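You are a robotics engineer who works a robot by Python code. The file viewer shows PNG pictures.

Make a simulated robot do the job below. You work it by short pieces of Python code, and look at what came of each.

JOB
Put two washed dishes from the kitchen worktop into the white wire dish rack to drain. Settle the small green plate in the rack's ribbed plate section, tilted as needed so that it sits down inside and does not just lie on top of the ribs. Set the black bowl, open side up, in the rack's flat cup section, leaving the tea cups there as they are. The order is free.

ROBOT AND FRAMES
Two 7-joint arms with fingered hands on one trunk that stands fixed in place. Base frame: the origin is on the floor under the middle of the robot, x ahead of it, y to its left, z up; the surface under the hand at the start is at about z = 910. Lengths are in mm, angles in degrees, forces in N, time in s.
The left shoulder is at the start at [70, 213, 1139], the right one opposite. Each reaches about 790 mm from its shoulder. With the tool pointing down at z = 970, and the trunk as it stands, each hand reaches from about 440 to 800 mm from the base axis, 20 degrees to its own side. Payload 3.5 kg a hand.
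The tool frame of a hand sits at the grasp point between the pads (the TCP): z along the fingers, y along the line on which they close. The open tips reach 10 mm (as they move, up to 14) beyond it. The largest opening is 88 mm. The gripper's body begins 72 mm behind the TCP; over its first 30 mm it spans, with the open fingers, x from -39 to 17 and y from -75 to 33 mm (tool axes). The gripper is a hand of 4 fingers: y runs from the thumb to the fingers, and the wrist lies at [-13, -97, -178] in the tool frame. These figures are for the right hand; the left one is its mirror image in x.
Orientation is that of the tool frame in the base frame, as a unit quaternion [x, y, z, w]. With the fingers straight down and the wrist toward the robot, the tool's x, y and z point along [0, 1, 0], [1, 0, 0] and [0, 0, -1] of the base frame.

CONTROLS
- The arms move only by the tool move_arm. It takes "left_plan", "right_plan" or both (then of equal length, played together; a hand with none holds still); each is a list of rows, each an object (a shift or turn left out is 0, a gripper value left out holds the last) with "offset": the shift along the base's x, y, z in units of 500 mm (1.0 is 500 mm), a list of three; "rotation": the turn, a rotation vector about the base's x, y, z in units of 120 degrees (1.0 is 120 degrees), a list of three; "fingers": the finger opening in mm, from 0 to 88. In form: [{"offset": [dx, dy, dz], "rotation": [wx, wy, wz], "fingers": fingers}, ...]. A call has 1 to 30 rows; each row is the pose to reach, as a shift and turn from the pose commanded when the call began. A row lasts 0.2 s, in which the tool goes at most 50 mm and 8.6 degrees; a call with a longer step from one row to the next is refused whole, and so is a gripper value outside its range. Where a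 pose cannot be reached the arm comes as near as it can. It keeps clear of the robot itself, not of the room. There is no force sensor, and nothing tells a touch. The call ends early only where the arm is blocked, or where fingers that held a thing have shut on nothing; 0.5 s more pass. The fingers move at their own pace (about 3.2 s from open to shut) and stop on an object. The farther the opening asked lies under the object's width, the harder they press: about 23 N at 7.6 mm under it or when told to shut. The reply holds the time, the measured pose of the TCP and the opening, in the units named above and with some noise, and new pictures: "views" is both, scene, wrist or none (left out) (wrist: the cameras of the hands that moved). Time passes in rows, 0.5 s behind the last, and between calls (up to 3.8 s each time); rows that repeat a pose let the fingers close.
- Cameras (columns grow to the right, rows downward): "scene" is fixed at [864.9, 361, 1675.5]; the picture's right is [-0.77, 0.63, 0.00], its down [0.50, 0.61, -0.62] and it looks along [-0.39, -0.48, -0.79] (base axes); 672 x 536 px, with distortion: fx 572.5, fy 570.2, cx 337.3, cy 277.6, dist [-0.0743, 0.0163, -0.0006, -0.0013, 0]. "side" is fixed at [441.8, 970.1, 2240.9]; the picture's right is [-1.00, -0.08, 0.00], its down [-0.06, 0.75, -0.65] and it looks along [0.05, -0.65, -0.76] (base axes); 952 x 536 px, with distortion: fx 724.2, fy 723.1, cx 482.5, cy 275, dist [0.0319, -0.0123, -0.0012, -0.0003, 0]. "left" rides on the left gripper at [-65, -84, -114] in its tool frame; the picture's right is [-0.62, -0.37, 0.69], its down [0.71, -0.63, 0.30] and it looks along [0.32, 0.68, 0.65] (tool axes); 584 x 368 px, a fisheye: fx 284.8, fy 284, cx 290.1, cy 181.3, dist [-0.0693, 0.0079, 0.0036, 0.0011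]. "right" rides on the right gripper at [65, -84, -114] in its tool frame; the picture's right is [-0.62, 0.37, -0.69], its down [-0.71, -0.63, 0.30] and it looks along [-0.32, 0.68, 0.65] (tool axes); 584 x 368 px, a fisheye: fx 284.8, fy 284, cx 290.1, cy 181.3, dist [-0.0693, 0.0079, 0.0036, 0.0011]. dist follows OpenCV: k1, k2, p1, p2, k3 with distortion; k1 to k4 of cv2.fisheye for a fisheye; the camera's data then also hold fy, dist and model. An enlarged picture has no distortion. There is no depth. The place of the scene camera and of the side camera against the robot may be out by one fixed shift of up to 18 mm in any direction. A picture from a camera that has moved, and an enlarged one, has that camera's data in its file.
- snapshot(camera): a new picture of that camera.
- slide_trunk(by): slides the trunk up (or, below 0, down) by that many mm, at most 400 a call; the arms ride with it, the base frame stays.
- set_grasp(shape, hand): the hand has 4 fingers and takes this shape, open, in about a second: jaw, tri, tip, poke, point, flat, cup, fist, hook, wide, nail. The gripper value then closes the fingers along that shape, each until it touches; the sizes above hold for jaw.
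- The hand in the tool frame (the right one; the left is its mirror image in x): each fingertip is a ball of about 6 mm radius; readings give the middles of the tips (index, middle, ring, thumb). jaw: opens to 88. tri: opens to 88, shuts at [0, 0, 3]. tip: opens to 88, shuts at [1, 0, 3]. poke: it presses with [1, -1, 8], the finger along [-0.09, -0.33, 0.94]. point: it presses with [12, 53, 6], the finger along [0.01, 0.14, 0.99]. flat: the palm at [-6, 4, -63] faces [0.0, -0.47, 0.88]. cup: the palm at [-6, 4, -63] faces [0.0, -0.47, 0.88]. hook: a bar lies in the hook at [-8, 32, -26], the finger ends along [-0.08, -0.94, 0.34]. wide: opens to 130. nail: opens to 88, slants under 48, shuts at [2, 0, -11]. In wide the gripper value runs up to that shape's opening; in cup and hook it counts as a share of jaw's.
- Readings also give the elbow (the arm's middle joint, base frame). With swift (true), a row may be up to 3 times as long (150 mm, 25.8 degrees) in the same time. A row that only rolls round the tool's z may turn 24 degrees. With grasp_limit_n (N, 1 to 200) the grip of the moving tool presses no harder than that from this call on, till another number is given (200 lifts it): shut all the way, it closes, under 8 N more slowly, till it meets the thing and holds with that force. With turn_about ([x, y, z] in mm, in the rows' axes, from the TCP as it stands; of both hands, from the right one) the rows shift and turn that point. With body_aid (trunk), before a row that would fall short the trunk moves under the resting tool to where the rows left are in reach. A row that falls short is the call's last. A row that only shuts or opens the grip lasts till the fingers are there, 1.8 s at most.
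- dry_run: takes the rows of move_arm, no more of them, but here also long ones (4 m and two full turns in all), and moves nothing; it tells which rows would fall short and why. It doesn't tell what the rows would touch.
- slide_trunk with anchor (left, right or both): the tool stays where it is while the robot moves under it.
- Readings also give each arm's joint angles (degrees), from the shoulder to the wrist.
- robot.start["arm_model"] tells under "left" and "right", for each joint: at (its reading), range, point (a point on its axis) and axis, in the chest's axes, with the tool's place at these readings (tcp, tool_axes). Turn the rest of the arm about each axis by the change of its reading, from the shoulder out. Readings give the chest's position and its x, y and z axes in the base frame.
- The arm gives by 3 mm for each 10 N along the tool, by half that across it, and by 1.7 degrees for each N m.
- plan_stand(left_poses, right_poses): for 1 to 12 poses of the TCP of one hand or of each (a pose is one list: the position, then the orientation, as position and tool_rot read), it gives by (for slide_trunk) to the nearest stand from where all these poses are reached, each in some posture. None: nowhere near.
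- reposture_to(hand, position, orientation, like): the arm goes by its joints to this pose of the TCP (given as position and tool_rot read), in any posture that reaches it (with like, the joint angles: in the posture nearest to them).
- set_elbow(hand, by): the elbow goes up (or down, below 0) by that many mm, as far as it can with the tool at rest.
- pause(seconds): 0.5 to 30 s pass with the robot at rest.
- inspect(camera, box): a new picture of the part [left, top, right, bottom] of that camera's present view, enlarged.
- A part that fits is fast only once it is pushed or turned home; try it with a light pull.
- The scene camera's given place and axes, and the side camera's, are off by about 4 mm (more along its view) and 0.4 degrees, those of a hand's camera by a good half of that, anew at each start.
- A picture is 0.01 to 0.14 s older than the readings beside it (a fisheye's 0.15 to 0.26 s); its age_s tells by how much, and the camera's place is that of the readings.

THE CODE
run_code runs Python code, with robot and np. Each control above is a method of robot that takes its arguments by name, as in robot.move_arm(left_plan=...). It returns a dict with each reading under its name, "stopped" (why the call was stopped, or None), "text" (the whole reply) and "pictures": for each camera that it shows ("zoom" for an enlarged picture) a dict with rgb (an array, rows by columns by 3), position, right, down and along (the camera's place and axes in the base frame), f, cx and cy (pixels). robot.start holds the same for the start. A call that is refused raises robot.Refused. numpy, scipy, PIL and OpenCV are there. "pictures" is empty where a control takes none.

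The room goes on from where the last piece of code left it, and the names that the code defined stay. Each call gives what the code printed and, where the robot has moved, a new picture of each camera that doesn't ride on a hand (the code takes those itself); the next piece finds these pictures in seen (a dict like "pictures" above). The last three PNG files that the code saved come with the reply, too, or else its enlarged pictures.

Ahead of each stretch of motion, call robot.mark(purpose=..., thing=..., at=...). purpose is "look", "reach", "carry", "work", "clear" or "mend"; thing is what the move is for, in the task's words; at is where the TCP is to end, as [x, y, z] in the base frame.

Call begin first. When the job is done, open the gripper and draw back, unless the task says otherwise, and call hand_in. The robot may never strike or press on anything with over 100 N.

Request:
begin()

```text
The code runs in /workdir/runs/start0.
clock: 0.0
left_position: [484.0, 185.9, 1143.8]
left_tool_rot: [0.706, 0.708, -0.001, 0.0]
left_finger_gap: 87.5
left_shape: jaw
left_fingertips: [[-5.3, 49.2, 1.9], [8.7, 49.6, 1.9], [23.1, 50.4, -0.1], [0.1, -50.3, 1.5]]
left_joint angles: [155.2, 36.5, 56.2, 111.3, 67.0, -15.0, -18.8]
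left_elbow: [190.3, 366.2, 1357.3]
right_position: [497.3, -259.2, 1210.0]
right_tool_rot: [0.707, 0.707, 0.0, 0.0]
right_finger_gap: 87.7
right_shape: jaw
right_fingertips: [[5.3, 48.9, 1.5], [-8.6, 49.7, 2.7], [-23.5, 50.4, 0.2], [0.1, -50.9, 1.1]]
right_joint angles: [169.9, 31.7, 32.7, 97.2, 54.7, -31.3, -32.8]
right_elbow: [140.4, -354.5, 1387.6]
trunk travel left (down, up): [-702.0, 138.0]
chest position: [2.4, -0.0, 1138.9]
chest axes: [[1.0, 0.0004, -0.0025], [-0.0004, 1.0, 0.0001], [0.0025, -0.0001, 1.0]]
at 0 s; pictures: scene, side
```

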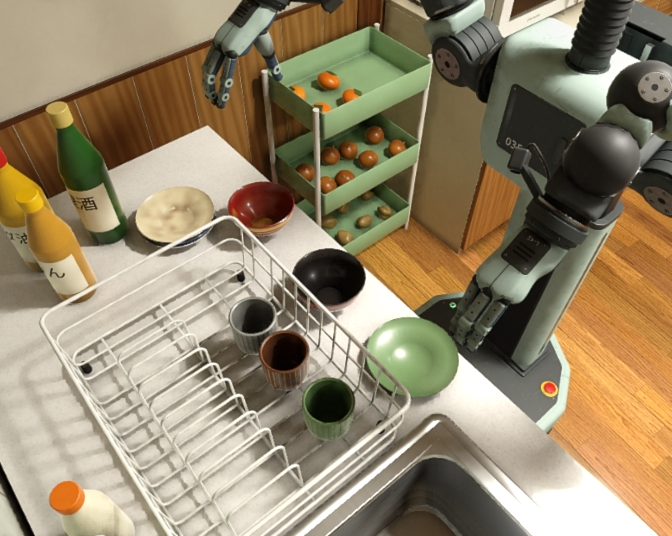

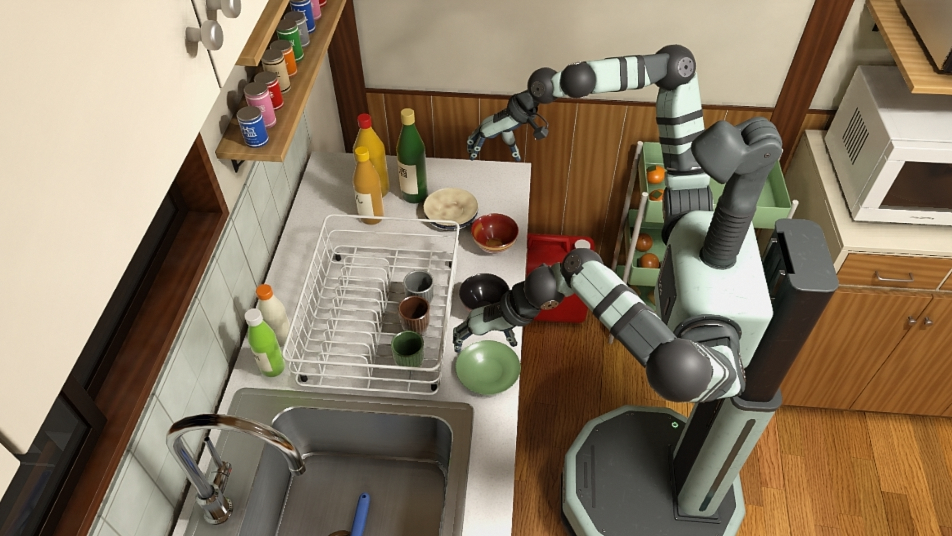

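```python
import json, cv2
from PIL import Image
print(robot.start.keys())
print(json.dumps(robot.start['arm_model'],default=str))
P={}
for c in ['scene','side','left','right']:
    r=robot.snapshot(camera=c)
    P[c]=r['pictures'][c]
    print(c,{k:v for k,v in P[c].items() if k!='rgb'})
    Image.fromarray(P[c]['rgb']).save(f's0_{c}.png')
```

```text
dict_keys(['stopped', 'text', 'clock', 'left_position', 'left_tool_rot', 'left_finger_gap', 'left_shape', 'left_fingertips', 'left_joint angles', 'left_elbow', 'right_position', 'right_tool_rot', 'right_finger_gap', 'right_shape', 'right_fingertips', 'right_joint angles', 'right_elbow', 'trunk travel left (down, up)', 'chest position', 'chest axes', 'pictures', 'arm_model'])
{"left": {"at": [155.2, 36.51, 56.21, 111.33, 67.0, -15.01, -18.76], "range": [[-66.0, 170.0], [-23.0, 147.0], [-147.0, 147.0], [2.0, 144.0], [-84.0, 84.0], [-115.0, 115.0], [-172.0, 172.0]], "point": [[67.2, 145.5, 0.3], [67.2, 213.0, 0.3], [96.9, 265.7, 65.0], [186.7, 369.3, 222.1], [323.1, 192.5, 230.1], [379.5, 198.5, 185.2], [412.8, 198.5, 141.4]], "axis": [[0.0, -1.0, 0.0001], [-0.9088, 0.0, 0.4172], [-0.3353, -0.595, -0.7304], [0.6172, 0.447, -0.6475], [0.5712, 0.3113, 0.7595], [0.2569, -0.9466, 0.1948], [-0.605, -0.0003, 0.7962]], "slides": [false, false, false, false, false, false, false], "tcp": [477.1, 186.0, 7.8], "tool_axes": [[-0.0008, 1.0, -0.0002], [1.0, 0.0008, 0.004], [0.004, -0.0002, -1.0]]}, "right": {"at": [169.88, 31.67, 32.73, 97.24, 54.66, -31.34, -32.82], "range": [[-66.0, 170.0], [-23.0, 147.0], [-147.0, 147.0], [2.0, 144.0], [-84.0, 84.0], [-115.0, 115.0], [-172.0, 172.0]], "point": [[67.2, -145.3, 0.3], [67.2, -212.8, 0.4], [80.2, -259.2, 74.6], [136.1, -354.3, 251.6], [332.3, -251.9, 282.1], [394.9, -272.2, 252.1], [428.2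, -272.2, 208.3]], "axis": [[0.0, -1.0, 0.0001], [0.9849, 0.0, -0.1733], [0.1475, -0.5249, 0.8383], [-0.456, 0.716, 0.5285], [-0.257, 0.4627, -0.8485], [-0.4313, -0.8406, -0.3277], [0.6049, 0.0, -0.7963]], "slides": [false, false, false, false, false, false, false], "tcp": [492.5, -259.6, 74.6], "tool_axes": [[-0.0004, 1.0, -0.0002], [1.0, 0.0004, 0.0039], [0.0039, -0.0002, -1.0]]}}
scene {'position': array([ 864.9,  361. , 1675.5]), 'right': array([-0.7735,  0.6338,  0.    ]), 'down': array([ 0.4994,  0.6095, -0.6157]), 'along': array([-0.3902, -0.4762, -0.788 ]), 'f': 572.5, 'cx': 337.3, 'cy': 277.6, 'fy': 570.2, 'dist': array([-0.0743,  0.0163, -0.0006, -0.0013,  0.    ]), 'model': 'radial', 'age_s': 0.07}
side {'position': array([ 441.8,  970.1, 2240.9]), 'right': array([-0.9968, -0.0796,  0.    ]), 'down': array([-0.0603,  0.7543, -0.6538]), 'along': array([ 0.0521, -0.6517, -0.7567]), 'f': 724.2, 'cx': 482.5, 'cy': 275.0, 'fy': 723.1, 'dist': array([ 0.0319, -0.0123, -0.0012, -0.0003,  0.    ]), 'model': 'radial', 'age_s': 0.109}
left {'position': array([ 398.4,  120. , 1259. ]), 'right': array([-0.3689, -0.6199, -0.6926]), 'down': array([-0.6307,  0.7143, -0.3035]), 'along': array([ 0.6828,  0.3248, -0.6544]), 'f': 284.8, 'cx': 290.1, 'cy': 181.3, 'fy': 284.0, 'dist': array([-0.0693,  0.0079,  0.0036,  0.0011]), 'model': 'fisheye', 'age_s': 0.223}
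right {'position': array([ 414. , -195. , 1323.8]), 'right': array([ 0.3695, -0.6196,  0.6925]), 'down': array([-0.6312, -0.7143, -0.3023]), 'along': array([ 0.6819, -0.3254, -0.655 ]), 'f': 284.8, 'cx': 290.1, 'cy': 181.3, 'fy': 284.0, 'dist': array([-0.0693,  0.0079,  0.0036,  0.0011]), 'model': 'fisheye', 'age_s': 0.172}
at 0 s; pictures: s0_side.png, s0_left.png, s0_right.png
```

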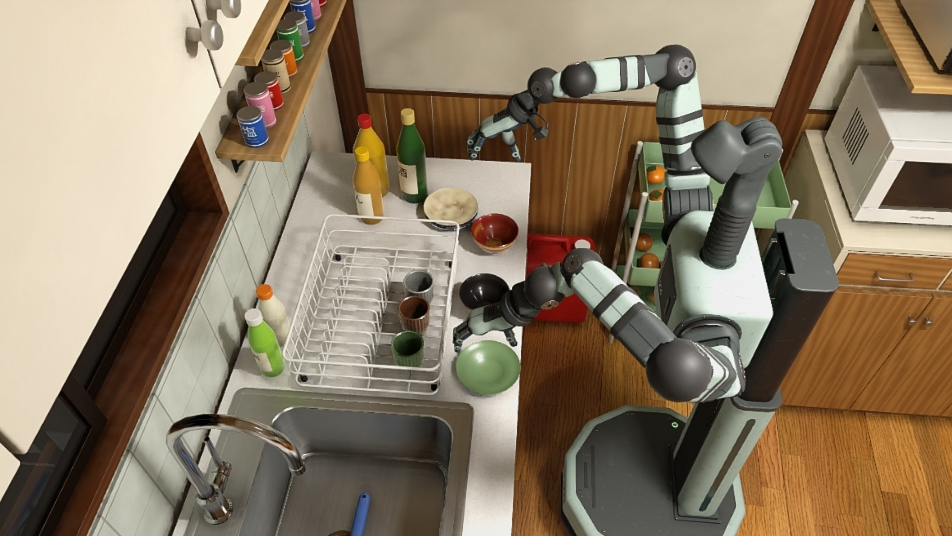

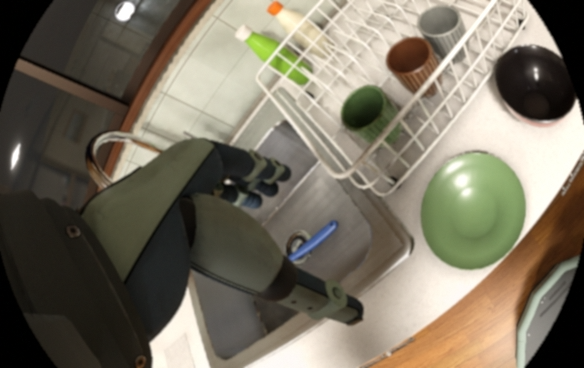

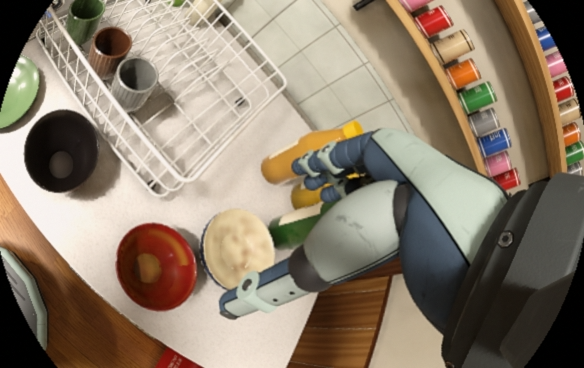

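```python
Z={}
def zoom(name,cam,box,save=True):
    r=robot.inspect(camera=cam,box=box)
    p=r['pictures']['zoom']; Z[name]=p
    print(name,p['rgb'].shape,{k:v for k,v in p.items() if k!='rgb'})
    if save: Image.fromarray(p['rgb']).save(f'{name}.png')
    return p
zoom('sc_rack','scene',[30,200,430,536])
zoom('sd_rack','side',[270,200,530,410])
zoom('sc_dish','scene',[270,230,470,410])
```

```text
sc_rack (538, 672, 3) {'position': array([ 864.9,  361. , 1675.5]), 'right': array([-0.7735,  0.6338,  0.    ]), 'down': array([ 0.4994,  0.6095, -0.6157]), 'along': array([-0.3902, -0.4762, -0.788 ]), 'f': 884.0, 'cx': 508.1, 'cy': 122.6, 'age_s': 0.07}
sd_rack (537, 952, 3) {'position': array([ 441.8,  970.1, 2240.9]), 'right': array([-0.9968, -0.0796,  0.    ]), 'down': array([-0.0603,  0.7543, -0.6538]), 'along': array([ 0.0521, -0.6517, -0.7567]), 'f': 1849.4, 'cx': 685.8, 'cy': 191.6, 'age_s': 0.109}
sc_dish (538, 672, 3) {'position': array([ 864.9,  361. , 1675.5]), 'right': array([-0.7735,  0.6338,  0.    ]), 'down': array([ 0.4994,  0.6095, -0.6157]), 'along': array([-0.3902, -0.4762, -0.788 ]), 'f': 1690.1, 'cx': 237.9, 'cy': 141.5, 'age_s': 0.07}
at 0 s; pictures: sc_rack.png, sd_rack.png, sc_dish.png
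```

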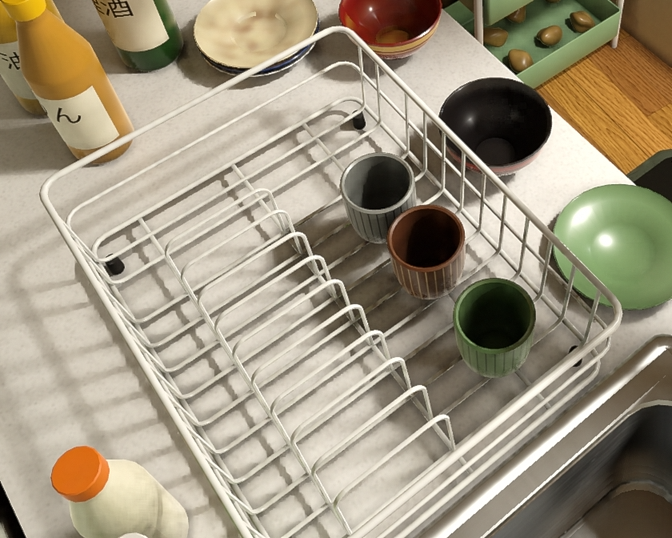

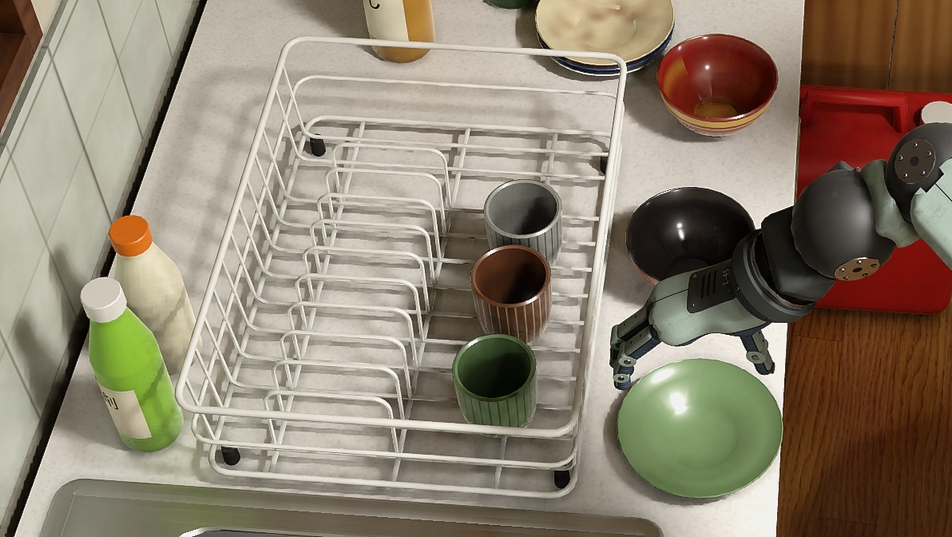

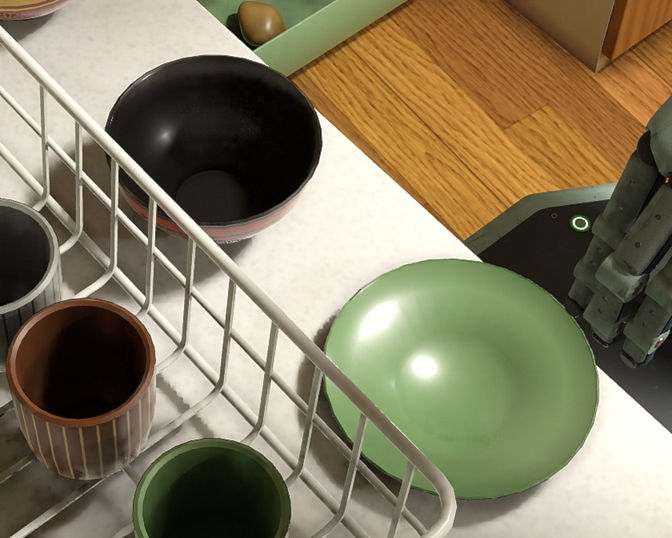

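```python
def proj(p,X):
    X=np.atleast_2d(np.array(X,float))
    d=X-p['position']
    x=d@p['right'];y=d@p['down'];z=d@p['along']
    fx=p['f'];fy=p.get('fy',fx)
    m=p.get('model')
    if m=='fisheye':
        r=np.hypot(x,y);th=np.arctan2(r,z);k=p['dist']
        td=th*(1+k[0]*th**2+k[1]*th**4+k[2]*th**6+k[3]*th**8)
        a=td*x/np.maximum(r,1e-9);b=td*y/np.maximum(r,1e-9)
    else:
        a=x/z;b=y/z
        if m=='radial':
            k1,k2,p1,p2,k3=p['dist'];r2=a*a+b*b
            s=1+k1*r2+k2*r2**2+k3*r2**3
            a,b=a*s+2*p1*a*b+p2*(r2+2*a*a), b*s+p1*(r2+2*b*b)+2*p2*a*b
    return np.c_[fx*a+p['cx'],fy*b+p['cy']]
def ray(p,uv):
    uv=np.atleast_2d(np.array(uv,float))
    fx=p['f'];fy=p.get('fy',fx);m=p.get('model')
    a=(uv[:,0]-p['cx'])/fx;b=(uv[:,1]-p['cy'])/fy
    if m=='fisheye':
        td=np.hypot(a,b);th=td.copy();k=p['dist']
        for i in range(30): th=td/(1+k[0]*th**2+k[1]*th**4+k[2]*th**6+k[3]*th**8)
        s=np.sin(th)/np.maximum(td,1e-9)
        v=np.c_[a*s,b*s,np.cos(th)]
    else:
        if m=='radial':
            K=np.array([[fx,0,p['cx']],[0,fy,p['cy']],[0,0,1]])
            u=cv2.undistortPoints(uv.reshape(-1,1,2),K,np.array(p['dist'])).reshape(-1,2);a,b=u[:,0],u[:,1]
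        v=np.c_[a,b,np.ones_like(a)]
    w=v@np.array([p['right'],p['down'],p['along']])
    return w/np.linalg.norm(w,axis=1)[:,None]
def onz(p,uv,z):
    w=ray(p,uv);t=(z-p['position'][2])/w[:,2]
    return p['position']+w*t[:,None]
def tri(*obs):
    A=np.zeros((3,3));b=np.zeros(3)
    for p,uv in obs:
        w=ray(p,uv)[0];M=np.eye(3)-np.outer(w,w);A+=M;b+=M@p['position']
    X=np.linalg.solve(A,b)
    res=[np.linalg.norm(np.cross(X-p['position'],ray(p,uv)[0])) for p,uv in obs]
    return X.round(1),np.round(res,1)
np.set_printoptions(suppress=True,precision=2,linewidth=150)
zoom('sc_r1','scene',[140,205,300,333])
zoom('sc_r2','scene',[30,270,230,430])
zoom('sc_r3','scene',[120,365,330,535])
```

```text
sc_r1 (538, 672, 3) {'position': array([ 864.9,  361. , 1675.5]), 'right': array([-0.77,  0.63,  0.  ]), 'down': array([ 0.5 ,  0.61, -0.62]), 'along': array([-0.39, -0.48, -0.79]), 'f': 2374.4, 'cx': 825.8, 'cy': 304.7, 'age_s': 0.07}
sc_r2 (538, 672, 3) {'position': array([ 864.9,  361. , 1675.5]), 'right': array([-0.77,  0.63,  0.  ]), 'down': array([ 0.5 ,  0.61, -0.62]), 'along': array([-0.39, -0.48, -0.79]), 'f': 1856.1, 'cx': 1020.4, 'cy': 26.5, 'age_s': 0.07}
sc_r3 (538, 672, 3) {'position': array([ 864.9,  361. , 1675.5]), 'right': array([-0.77,  0.63,  0.  ]), 'down': array([ 0.5 ,  0.61, -0.62]), 'along': array([-0.39, -0.48, -0.79]), 'f': 1738.1, 'cx': 684.6, 'cy': -267.2, 'age_s': 0.07}
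at 0 s; pictures: sc_r1.png, sc_r2.png, sc_r3.png
```

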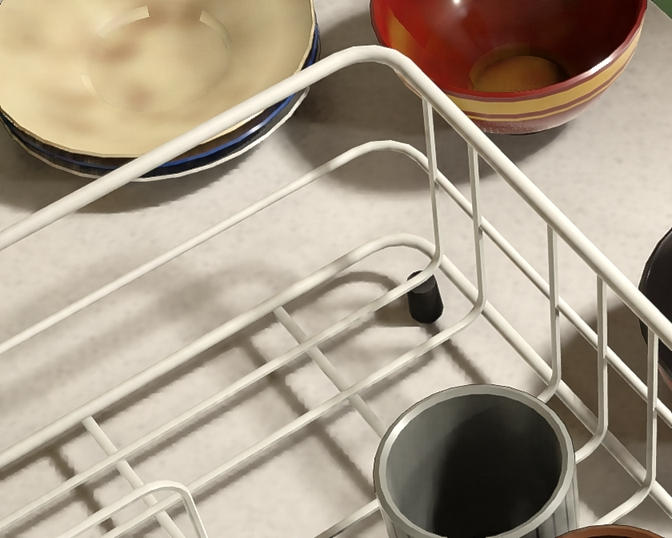

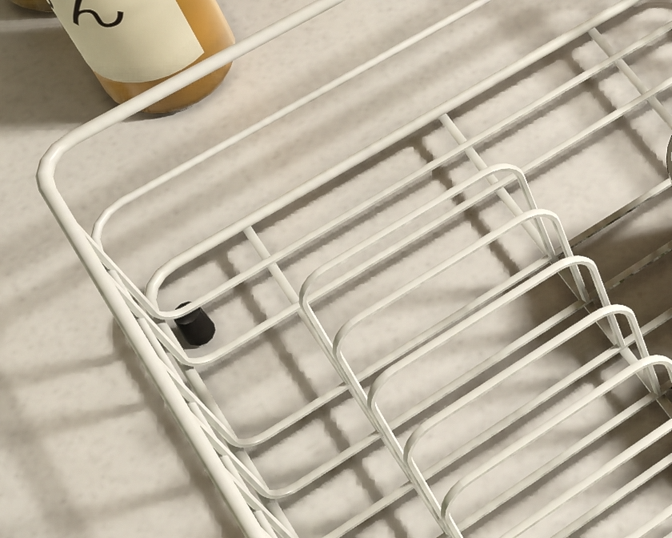

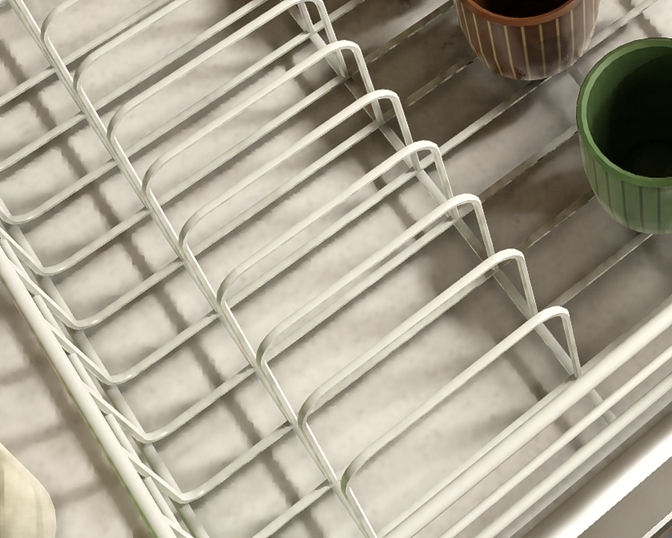

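```python
zoom('sd_r1','side',[300,208,475,306])
zoom('sd_r2','side',[280,300,455,400])
zoom('sd_d','side',[400,265,600,400])
```

```text
sd_r1 (537, 952, 3) {'position': array([ 441.8,  970.1, 2240.9]), 'right': array([-1.  , -0.08,  0.  ]), 'down': array([-0.06,  0.75, -0.65]), 'along': array([ 0.05, -0.65, -0.76]), 'f': 3948.8, 'cx': 992.8, 'cy': 366.3, 'age_s': 0.109}
sd_r2 (537, 952, 3) {'position': array([ 441.8,  970.1, 2240.9]), 'right': array([-1.  , -0.08,  0.  ]), 'down': array([-0.06,  0.75, -0.65]), 'along': array([ 0.05, -0.65, -0.76]), 'f': 3882.6, 'cx': 1090.9, 'cy': -134.4, 'age_s': 0.109}
sd_d (537, 952, 3) {'position': array([ 441.8,  970.1, 2240.9]), 'right': array([-1.  , -0.08,  0.  ]), 'down': array([-0.06,  0.75, -0.65]), 'along': array([ 0.05, -0.65, -0.76]), 'f': 2875.1, 'cx': 406.6, 'cy': 39.8, 'age_s': 0.109}
at 0 s; pictures: sd_r1.png, sd_r2.png, sd_d.png
```

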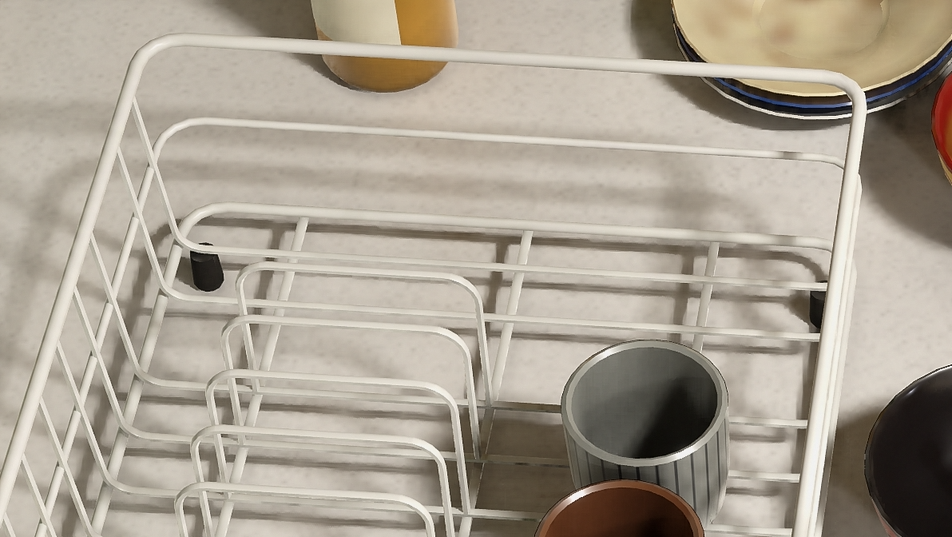

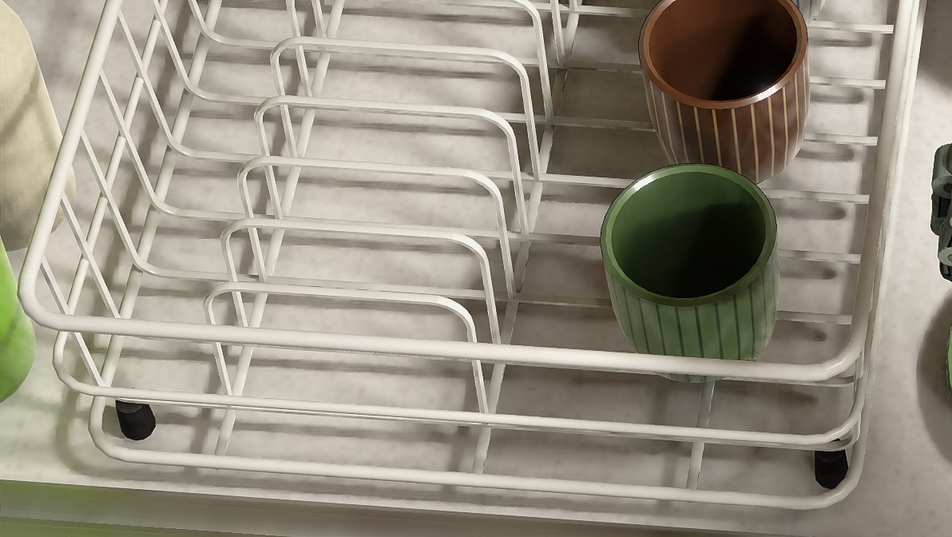

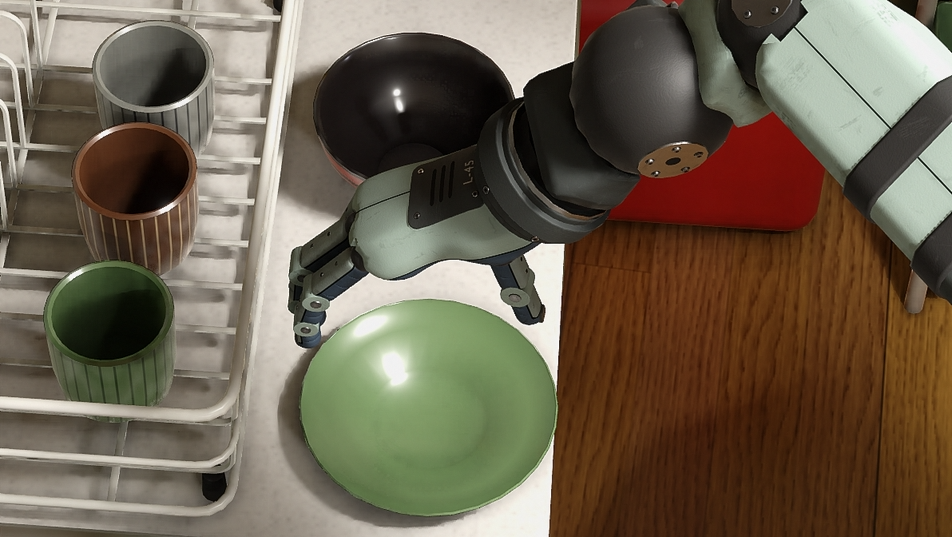

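```python
zoom('l_d','left',[400,30,584,280])
zoom('l_r','left',[250,0,520,200])
zoom('r_r','right',[10,0,300,200])
```

```text
l_d (584, 584, 3) {'position': array([ 398.4,  120. , 1259. ]), 'right': array([-0.37, -0.62, -0.69]), 'down': array([-0.63,  0.71, -0.3 ]), 'along': array([ 0.68,  0.32, -0.65]), 'f': 136.2, 'cx': 291.8, 'cy': 291.8, 'age_s': 0.223}
l_r (584, 584, 3) {'position': array([ 398.4,  120. , 1259. ]), 'right': array([-0.37, -0.62, -0.69]), 'down': array([-0.63,  0.71, -0.3 ]), 'along': array([ 0.68,  0.32, -0.65]), 'f': 341.6, 'cx': 58.6, 'cy': 483.8, 'age_s': 0.223}
r_r (584, 584, 3) {'position': array([ 414. , -195. , 1323.8]), 'right': array([ 0.37, -0.62,  0.69]), 'down': array([-0.63, -0.71, -0.3 ]), 'along': array([ 0.68, -0.33, -0.66]), 'f': 258.4, 'cx': 553.8, 'cy': 553.8, 'age_s': 0.172}
at 0 s; pictures: l_d.png, l_r.png, r_r.png
```

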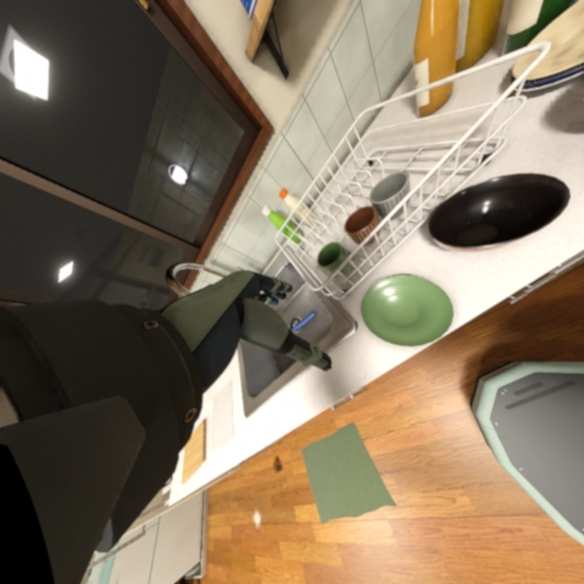

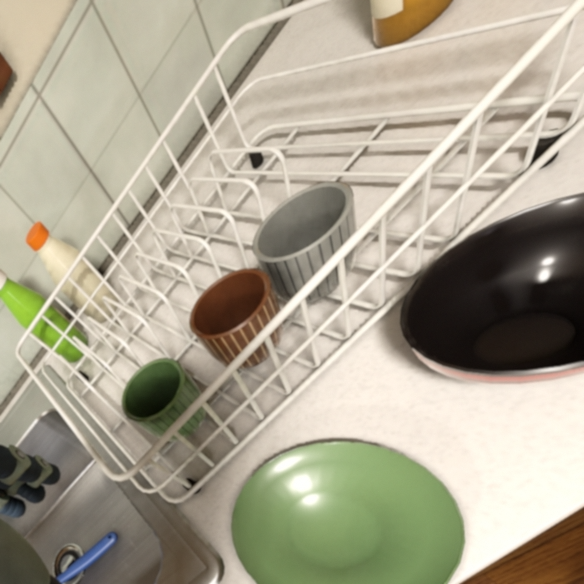

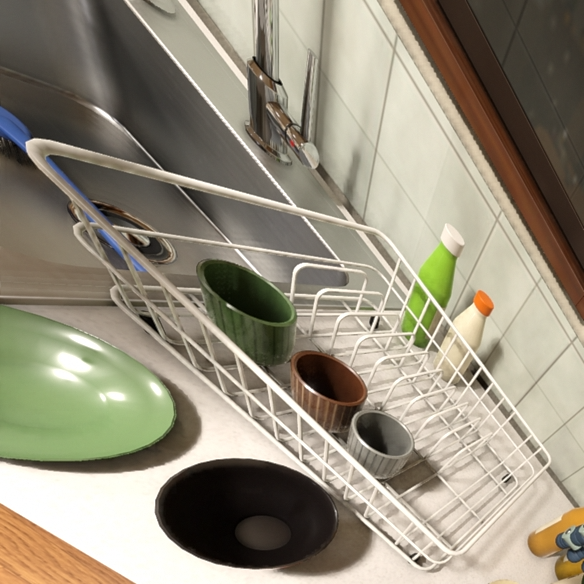

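```python
# rough centres
print('plate',tri((Z['sc_dish'],(461,378)),(Z['sd_d'],(429,407))), tri((Z['sc_dish'],(461,378)),(Z['sd_d'],(429,407)),(P['left'],(473,210))))
print('bowl',tri((Z['sc_dish'],(214,141)),(Z['sd_d'],(414,113))), tri((P['right'],(61,151)),(P['left'],(535,83))))
print('grey',tri((Z['sc_r1'],(474,470)),(Z['sd_r1'],(644,402))), tri((P['right'],(137,75)),(P['left'],(439,19))))
print('brown',tri((Z['sc_dish'],(82,362)),(Z['sd_d'],(135,171))), tri((P['right'],(112,42)),(P['left'],(409,53))))
print('green',tri((Z['sc_rack'],(495,314)),(Z['sd_r2'],(688,234))), tri((P['right'],(87,7)),(P['left'],(363,107))))
print('foot far right',tri((Z['sc_r2'],(200,334)),(Z['sd_r1'],(208,281))), tri((Z['l_r'],(257,164)),(Z['r_r'],(504,480))))
for c in ['scene','side']:
    im=P[c]['rgb'].copy()
from scipy.spatial.transform import Rotation as Rot
def tipsW(r,h):
    R=Rot.from_quat(r[h+'_tool_rot']);return np.array(r[h+'_position'])+R.apply(np.array(r[h+'_fingertips']))
print(tipsW(robot.start,'left'),tipsW(robot.start,'right'))
def draw(p,pts,name=None,sc=1,col=(255,0,0),im=None,rad=2):
    if im is None: im=cv2.resize(p['rgb'],None,fx=sc,fy=sc,interpolation=cv2.INTER_CUBIC) if sc!=1 else p['rgb'].copy()
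    im=np.ascontiguousarray(im)
    for u in proj(p,pts):
        if np.all(np.abs(u)<5000): cv2.circle(im,(int(round((u[0]+.5)*sc-.5)),int(round((u[1]+.5)*sc-.5))),rad,col,-1)
    if name: Image.fromarray(im).save(name)
    return im
a=zoom('sd_lh','side',[440,290,540,360],False);b=zoom('sc_lh','scene',[430,270,530,360],False);c=zoom('sc_rh','scene',[190,20,300,120],False);d=zoom('sd_rh','side',[450,110,550,170],False)
i1=draw(a,tipsW(robot.start,'left'));i2=draw(b,tipsW(robot.start,'left'));i3=draw(c,tipsW(robot.start,'right'));i4=draw(d,tipsW(robot.start,'right'))
Image.fromarray(np.vstack([i1,i4])).save('t1.png');Image.fromarray(np.hstack([i2,i3])).save('t2.png')
```

```text
plate (array([499.4,  95.2, 918.9]), array([0.1, 0.1])) (array([494.6,  94.9, 912.3]), array([2.6, 6.1, 8.4]))
bowl (array([521.1, -78.5, 960.5]), array([0.9, 0.9])) (array([506.4, -71. , 963.4]), array([0.9, 0.9]))
grey (array([669. , -68.2, 999.6]), array([0.1, 0.1])) (array([ 649.5,  -62.8, 1008.7]), array([0.5, 0.5]))
brown (array([ 668. ,    7.7, 1000.4]), array([0.6, 0.6])) (array([ 649.1,   10.8, 1010.6]), array([1., 1.]))
green (array([ 667.9,  103.7, 1002.4]), array([1.2, 1.2])) (array([ 650.9,  106.8, 1009.4]), array([2.2, 2.2]))
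foot far right (array([ 895.2, -207.5,  901.6]), array([1.1, 1.1])) (array([ 875.5, -196.4,  912.5]), array([1.3, 1.3]))
[[ 533.21  180.74 1141.84]
 [ 533.57  194.74 1141.82]
 [ 534.33  209.14 1143.8 ]
 [ 433.7   185.86 1142.37]] [[ 546.2 -253.9 1208.5]
 [ 547.  -267.8 1207.3]
 [ 547.7 -282.7 1209.8]
 [ 446.4 -259.1 1208.9]]
sd_lh (537, 952, 3) {'position': array([ 441.8,  970.1, 2240.9]), 'right': array([-1.  , -0.08,  0.  ]), 'down': array([-0.06,  0.75, -0.65]), 'along': array([ 0.05, -0.65, -0.76]), 'f': 5546.0, 'cx': 418.4, 'cy': -115.0, 'age_s': 0.109}
sc_lh (538, 672, 3) {'position': array([ 864.9,  361. , 1675.5]), 'right': array([-0.77,  0.63,  0.  ]), 'down': array([ 0.5 ,  0.61, -0.62]), 'along': array([-0.39, -0.48, -0.79]), 'f': 3368.9, 'cx': -511.1, 'cy': 44.9, 'age_s': 0.07}
sc_rh (538, 672, 3) {'position': array([ 864.9,  361. , 1675.5]), 'right': array([-0.77,  0.63,  0.  ]), 'down': array([ 0.5 ,  0.61, -0.62]), 'along': array([-0.39, -0.48, -0.79]), 'f': 2951.3, 'cx': 818.7, 'cy': 1357.7, 'age_s': 0.07}
sd_rh (537, 952, 3) {'position': array([ 441.8,  970.1, 2240.9]), 'right': array([-1.  , -0.08,  0.  ]), 'down': array([-0.06,  0.75, -0.65]), 'along': array([ 0.05, -0.65, -0.76]), 'f': 6499.3, 'cx': 319.2, 'cy': 1478.9, 'age_s': 0.109}
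at 0 s; pictures: t1.png, t2.png
```

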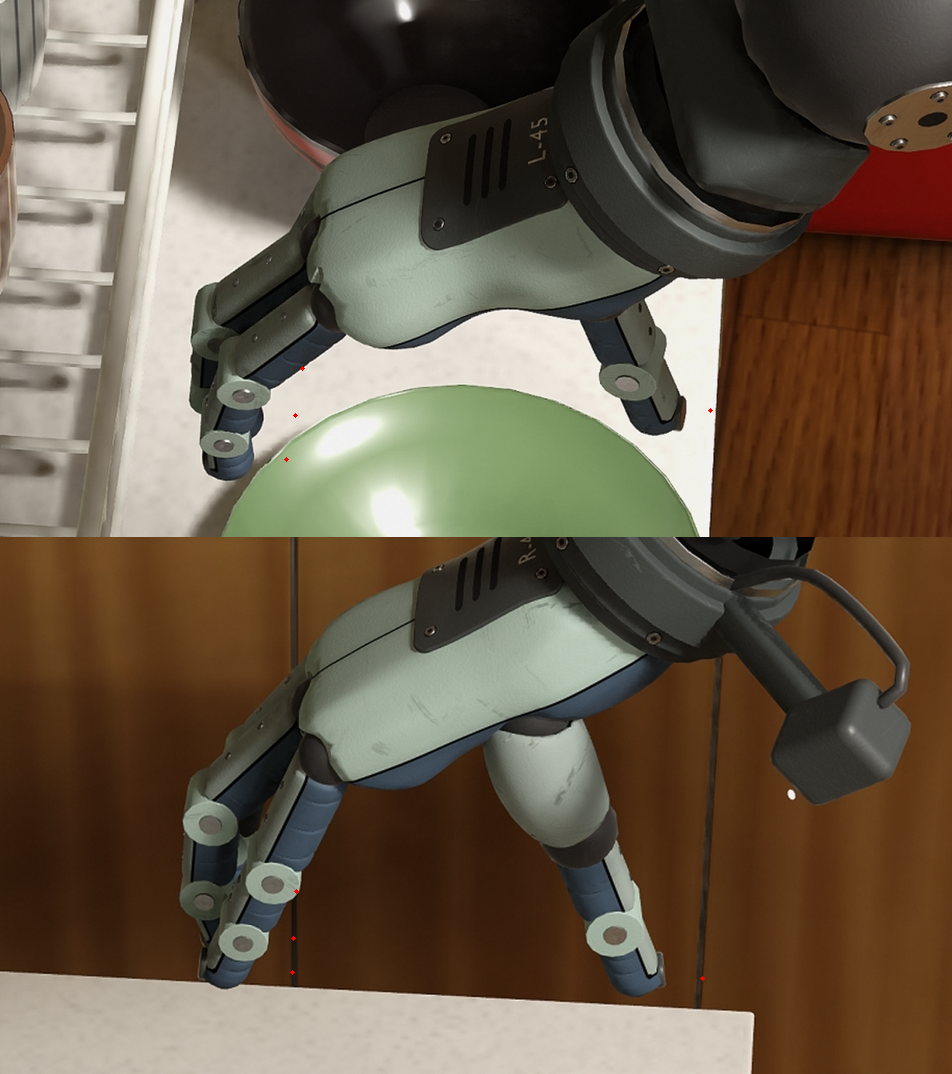

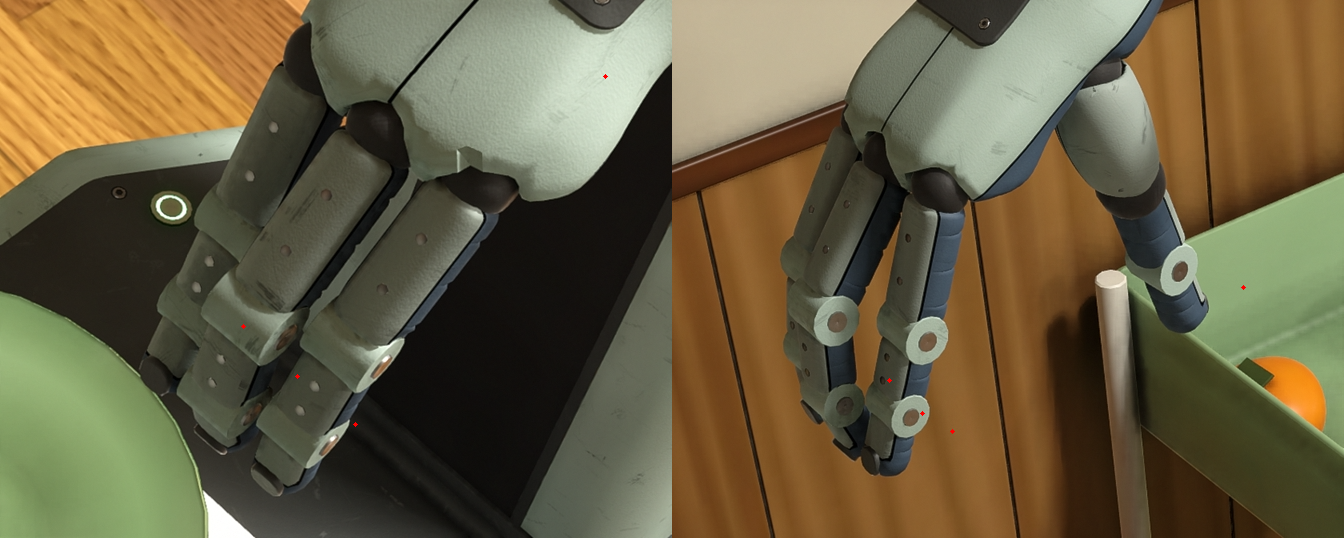

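```python
def up(p,box,sc,name=None,grid=True):
    l,t,r,b=box
    im=cv2.resize(p['rgb'][t:b,l:r],None,fx=sc,fy=sc,interpolation=cv2.INTER_CUBIC)
    q=dict(p);q['rgb']=im;q['f']=p['f']*sc;q['fy']=p.get('fy',p['f'])*sc
    q['cx']=(p['cx']-l+.5)*sc-.5;q['cy']=(p['cy']-t+.5)*sc-.5
    if name: Image.fromarray(im).save(name+'.png');Z[name]=q
    return q
up(P['left'],(240,0,584,280),3,'lu');up(P['right'],(0,0,320,280),3,'ru');
```

```text
at 0 s; pictures: lu.png, ru.png
```

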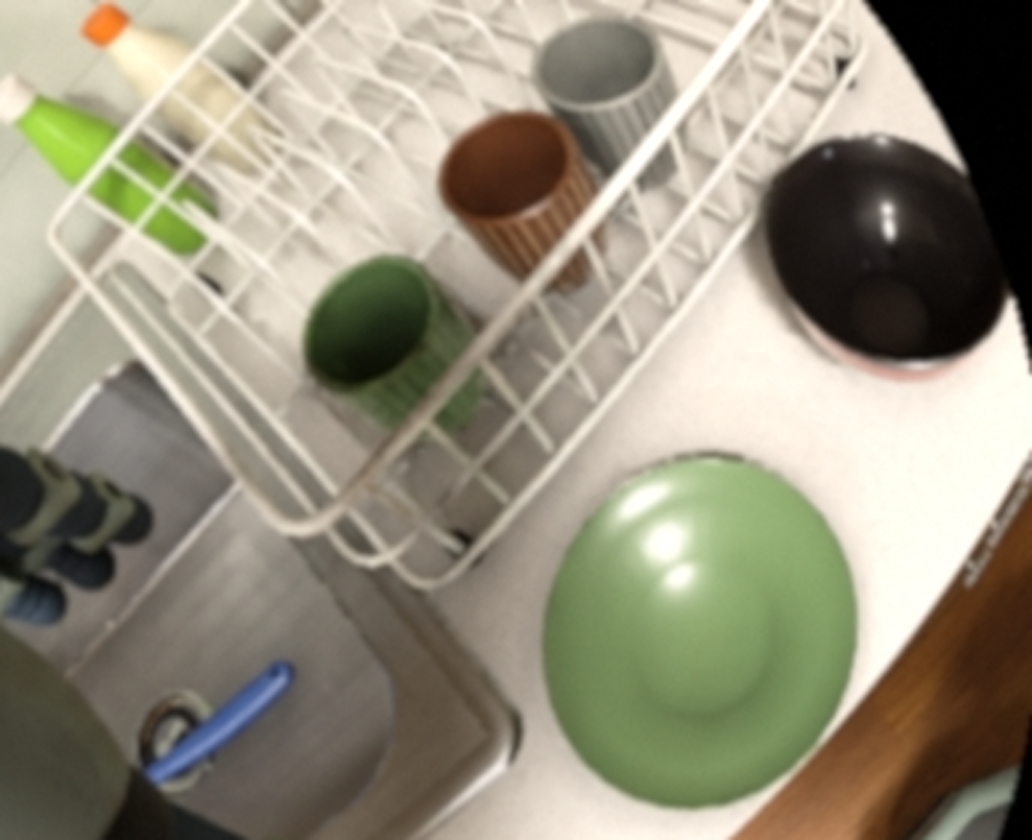

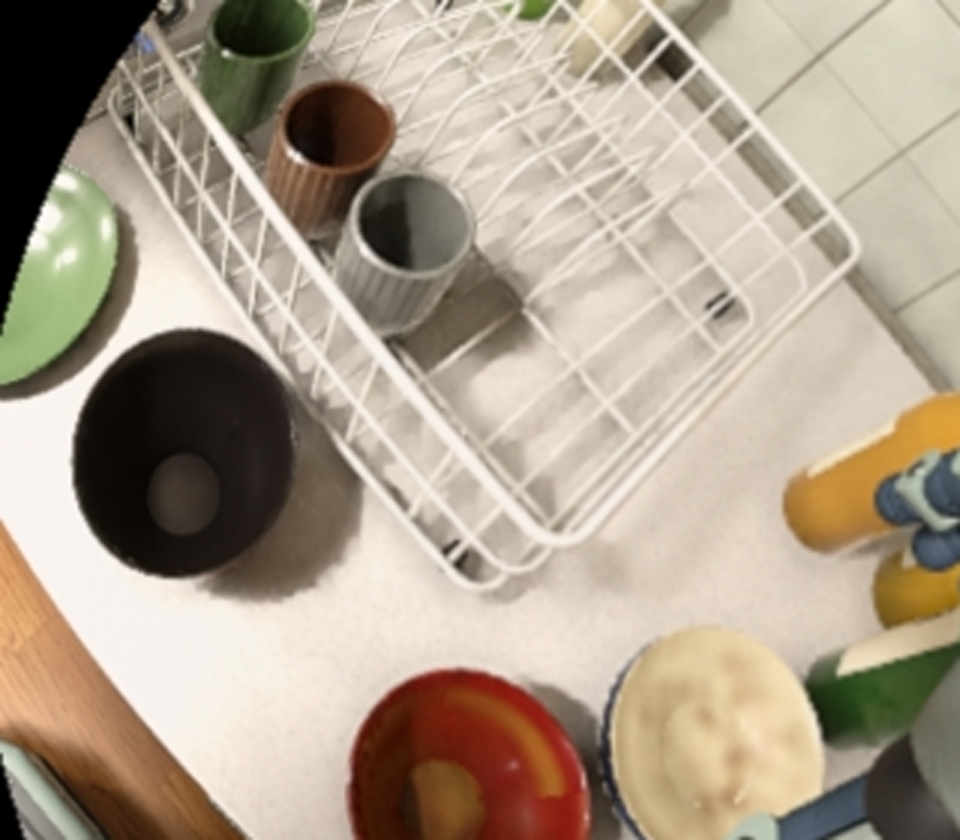

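```python
from scipy.optimize import least_squares
from scipy.ndimage import map_coordinates, gaussian_filter
camof=lambda n:{'sc':'scene','sd':'side','l_':'left','lu':'left','r_':'right','ru':'right'}[n[:2]]
circ={'plate':[483,100,930,70],'bowl':[505,-72,965,60],'grey':[650,-63,1009,35],'brown':[650,11,1009,35],'green':[650,107,1009,35]}
obs=[('plate','sc_dish',[(324,360),(345,305),(390,272),(450,259),(510,270),(565,309),(598,380),(585,440),(540,483),(480,499)]),
('plate','sd_d',[(301,405),(335,333),(430,299),(520,332),(557,408),(520,484),(430,515),(340,484)]),
('plate','lu',[(543,645),(575,540),(640,475),(800,495),(857,620),(820,740),(700,808),(590,760)]),
('plate','r_r',[(175,410),(150,371),(100,336),(50,316),(150,446),(100,459),(50,461),(10,459)]),
('bowl','sc_dish',[(106,130),(135,82),(215,55),(290,80),(322,135),(295,195),(220,226),(125,185)]),
('bowl','sd_d',[(314,110),(340,60),(410,33),(480,52),(513,95),(335,160)]),
('bowl','ru',[(73,455),(105,372),(195,328),(270,365),(298,440),(265,530),(175,577),(100,538)]),
('bowl','lu',[(765,225),(795,162),(865,136),(950,168),(1000,320),(920,368),(810,320)]),
('grey','sc_r1',[(374,475),(405,411),(485,384),(550,408),(576,465),(550,523)]),
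('grey','sd_r1',[(561,402),(588,356),(645,339),(705,360),(728,403),(700,450),(645,465),(585,447)]),
('grey','ru',[(352,220),(375,180),(412,171),(458,190),(475,228),(455,264),(415,277),(370,260)]),
('grey','lu',[(534,72),(560,32),(608,17),(648,30),(660,58),(635,95),(585,110),(548,98)]),
('brown','sc_dish',[(7,365),(30,318),(85,298),(135,315),(156,358),(135,405),(80,426),(28,408)]),
('brown','sd_d',[(73,172),(92,137),(135,123),(180,138),(197,172),(178,206),(135,220),(90,205)]),
('brown','ru',[(279,130),(300,90),(338,80),(380,95),(396,128),(375,163),(335,176),(295,163)]),
('brown','lu',[(440,180),(465,133),(525,112),(563,125),(574,155),(550,203),(495,222),(455,210)]),
('green','sd_r2',[(601,235),(628,184),(688,163),(752,185),(777,235),(750,286),(688,306),(626,285)]),
('green','sc_rack',[(454,314),(466,288),(495,278),(524,289),(536,314),(524,340),(495,350),(466,339)]),
('green','lu',[(305,340),(330,285),(388,255),(425,272),(436,305),(410,362),(355,388),(318,373)]),
]
tl=tipsW(robot.start,'left');tr=tipsW(robot.start,'right')
ptobs=[('sd_lh',(228,456),tl[2]),('sd_lh',(655,410),tl[3]),('sd_rh',(226,427),tr[0]),('sd_rh',(635,434),tr[3]),('sc_lh',(290,468),tl[2]),('sc_rh',(219,456),tr[0]),('sc_rh',(514,311),tr[3])]
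cams=['scene','side','left','right']
def corr(p,c):
    q=dict(p);R=Rot.from_rotvec(np.radians(c[3:6]))
    q['position']=p['position']+c[:3]
    for k in['right','down','along']:q[k]=R.apply(p[k])
    return q
names=list(circ)
def unpack(x):
    sh=x[:3];C={}
    for i,c in enumerate(cams):
        v=x[3+6*i:9+6*i].copy()
        if i<2:v[:3]+=sh
        C[c]=v
    return C,{n:x[27+4*i:31+4*i] for i,n in enumerate(names)}
def res(x):
    C,ci=unpack(x);o=[x[:3]/12]
    for i in range(4):
        s=(3,0.3) if i<2 else (1.7,0.17)
        o+= [x[3+6*i:6+6*i]/s[0],x[6+6*i:9+6*i]/s[1]]
    for n,im,uv in obs:
        X=onz(corr(Z[im],C[camof(im)]),uv,ci[n][2])
        o.append((np.hypot(X[:,0]-ci[n][0],X[:,1]-ci[n][1])-ci[n][3])/0.7)
    for im,uv,X in ptobs:
        p=corr(Z[im],C[camof(im)]);o.append(np.cross(X-p['position'],ray(p,uv)[0])/1.0)
    return np.concatenate(o)
x0=np.r_[np.zeros(27),np.ravel([circ[n] for n in names])]
s=least_squares(res,x0,loss='soft_l1');C,ci=unpack(s.x)
print(s.x[:3],C,ci,np.std(s.fun),sep='\n')
cov=np.linalg.inv(s.jac.T@s.jac);print(np.sqrt(np.diag(cov))[27:])
ZC=lambda n:corr(Z[n],C[camof(n)])
print('foot',tri((ZC('sc_r2'),(201,336)),(ZC('sd_r1'),(208,282))),tri((ZC('sc_r1'),(427,312)),(ZC('ru'),(457,562))))
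```

```text
[-8.44 -3.67 -1.29]
{'scene': array([-9.39, -2.48,  0.04,  0.27,  0.47, -0.41]), 'side': array([-7.96, -5.15, -2.73,  0.07,  0.08, -0.31]), 'left': array([-0.93,  1.25,  1.3 , -0.24, -0.06,  0.08]), 'right': array([-2.16, -1.05,  1.03, -0.28,  0.11, -0.06])}
{'plate': array([484.3 ,  99.57, 929.95,  69.63]), 'bowl': array([504.92, -72.49, 970.6 ,  57.27]), 'grey': array([ 651.52,  -63.12, 1007.07,   33.29]), 'brown': array([ 651.55,   11.83, 1007.09,   33.59]), 'green': array([ 651.83,  106.38, 1008.01,   32.99])}
1.1135731794135235
[0.89 1.12 1.79 0.25 0.83 1.21 1.63 0.26 0.82 1.17 1.48 0.22 0.78 1.09 1.48 0.19 0.85 1.04 1.54 0.24]
foot (array([ 874.5, -198.6,  910.7]), array([0.5, 0.5])) (array([ 596.5, -199.8,  911.6]), array([2.6, 2.6]))
at 0 s; pictures: none, as the robot has not moved
```

```python
def fitline(ax,ob,init):
    # ax='x': line along x, params y at x=730, z, slope
    def f(v):
        o=[]
        for im,uv in ob:
            X=onz(ZC(im),uv,v[1])
            o+=list(X[:,1]-v[0]-v[2]*(X[:,0]-730)) if ax=='x' else list(X[:,0]-v[0]-v[2]*X[:,1])
        return np.r_[o,v[2]*10]
    s=least_squares(f,[init[0],init[1],0]);return s.x[:2].round(1),round(np.degrees(s.x[2]),2),round(np.abs(s.fun).max(),1)
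print('top ymin',fitline('x',[('sd_r1',[(200,40),(500,57),(800,74)]),('sc_r1',[(20,231),(200,135),(330,66)]),('sc_r2',[(100,123),(300,18)]),('ru',[(620,492),(800,305)])],(-230,1030)))
print('top xmin',fitline('y',[('sd_r1',[(855,130),(830,330),(803,520)]),('sc_r1',[(450,112),(560,222),(660,323)]),('sc_dish',[(100,134),(250,287),(400,440)]),('sd_r2',[(905,20),(880,200),(860,330)])],(570,1030)))
print('top xmax',fitline('y',[('sd_r1',[(125,100),(70,265),(15,445)]),('sd_r2',[(105,30),(60,165),(30,265)]),('sc_r2',[(60,212),(150,365),(240,520)]),('ru',[(700,58),(820,198)])],(900,1030)))
print('top ymax',fitline('x',[('sd_r2',[(100,326),(450,349),(780,371)]),('sc_r3',[(650,333),(540,425),(430,520)]),('r_r',[(100,161),(200,186),(340,221)])],(200,1030)))
print('mid ymin',fitline('x',[('sd_r1',[(230,123),(500,138),(780,154)]),('sc_r1',[(20,338),(200,239),(330,168)]),('l_r',[(300,68),(400,46)]),('r_r',[(480,526),(510,496)])],(-220,980)))
print('bot ymin',fitline('x',[('sd_r1',[(250,210),(500,224),(780,241)]),('sc_r1',[(20,448),(200,348),(350,263)]),('l_r',[(320,123),(450,109)])],(-215,930)))
print('long1',fitline('y',[('sd_r1',[(304,222),(252,412),(222,530)]),('sd_r2',[(332,30),(290,190),(221,450)]),('sc_r2',[(250,232),(285,285)]),('r_r',[(490,487)])],(835,925)))
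print('long2',fitline('y',[('sd_r1',[(527,235),(510,320),(463,530)]),('sd_r2',[(512,310),(478,470)]),('sc_r2',[(445,120),(480,165)]),('sc_r3',[(610,415),(550,345)]),('ru',[(630,430),(550,340)])],(720,925)))
print('long3',fitline('y',[('sd_r1',[(714,245),(700,335)]),('sd_r2',[(708,390),(692,485)]),('sc_r1',[(280,312),(360,408)]),('ru',[(540,507),(440,400)])],(635,925)))
print('rib0',fitline('x',[('sd_r1',[(280,267),(440,275)]),('sc_r2',[(340,259),(480,177)]),('l_r',[(235,152),(270,150)])],(-110,975)))
print('riblast',fitline('x',[('sd_r2',[(250,287),(420,298)]),('sc_r3',[(380,442),(520,331)]),('r_r',[(320,266),(345,269)])],(150,975)))
```

```text
top ymin (array([-227.8, 1035.2]), np.float64(-0.17), np.float64(1.0))
top xmin (array([ 577.4, 1031.7]), np.float64(0.08), np.float64(0.6))
top xmax (array([ 892.3, 1032.9]), np.float64(0.31), np.float64(1.3))
top ymax (array([ 183.2, 1032.8]), np.float64(0.35), np.float64(1.9))
mid ymin (array([-226.8,  986.7]), np.float64(-0.46), np.float64(1.5))
bot ymin (array([-221.1,  936.1]), np.float64(-0.29), np.float64(1.1))
long1 (array([840.7, 905.2]), np.float64(1.28), np.float64(4.5))
long2 (array([731.8, 929. ]), np.float64(0.17), np.float64(1.0))
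long3 (array([647. , 930.6]), np.float64(0.1), np.float64(1.9))
rib0 (array([-125.5, 1006.1]), np.float64(-0.12), np.float64(1.2))
riblast (array([ 144.6, 1008.6]), np.float64(0.07), np.float64(0.2))
at 0 s; pictures: none, as the robot has not moved
```

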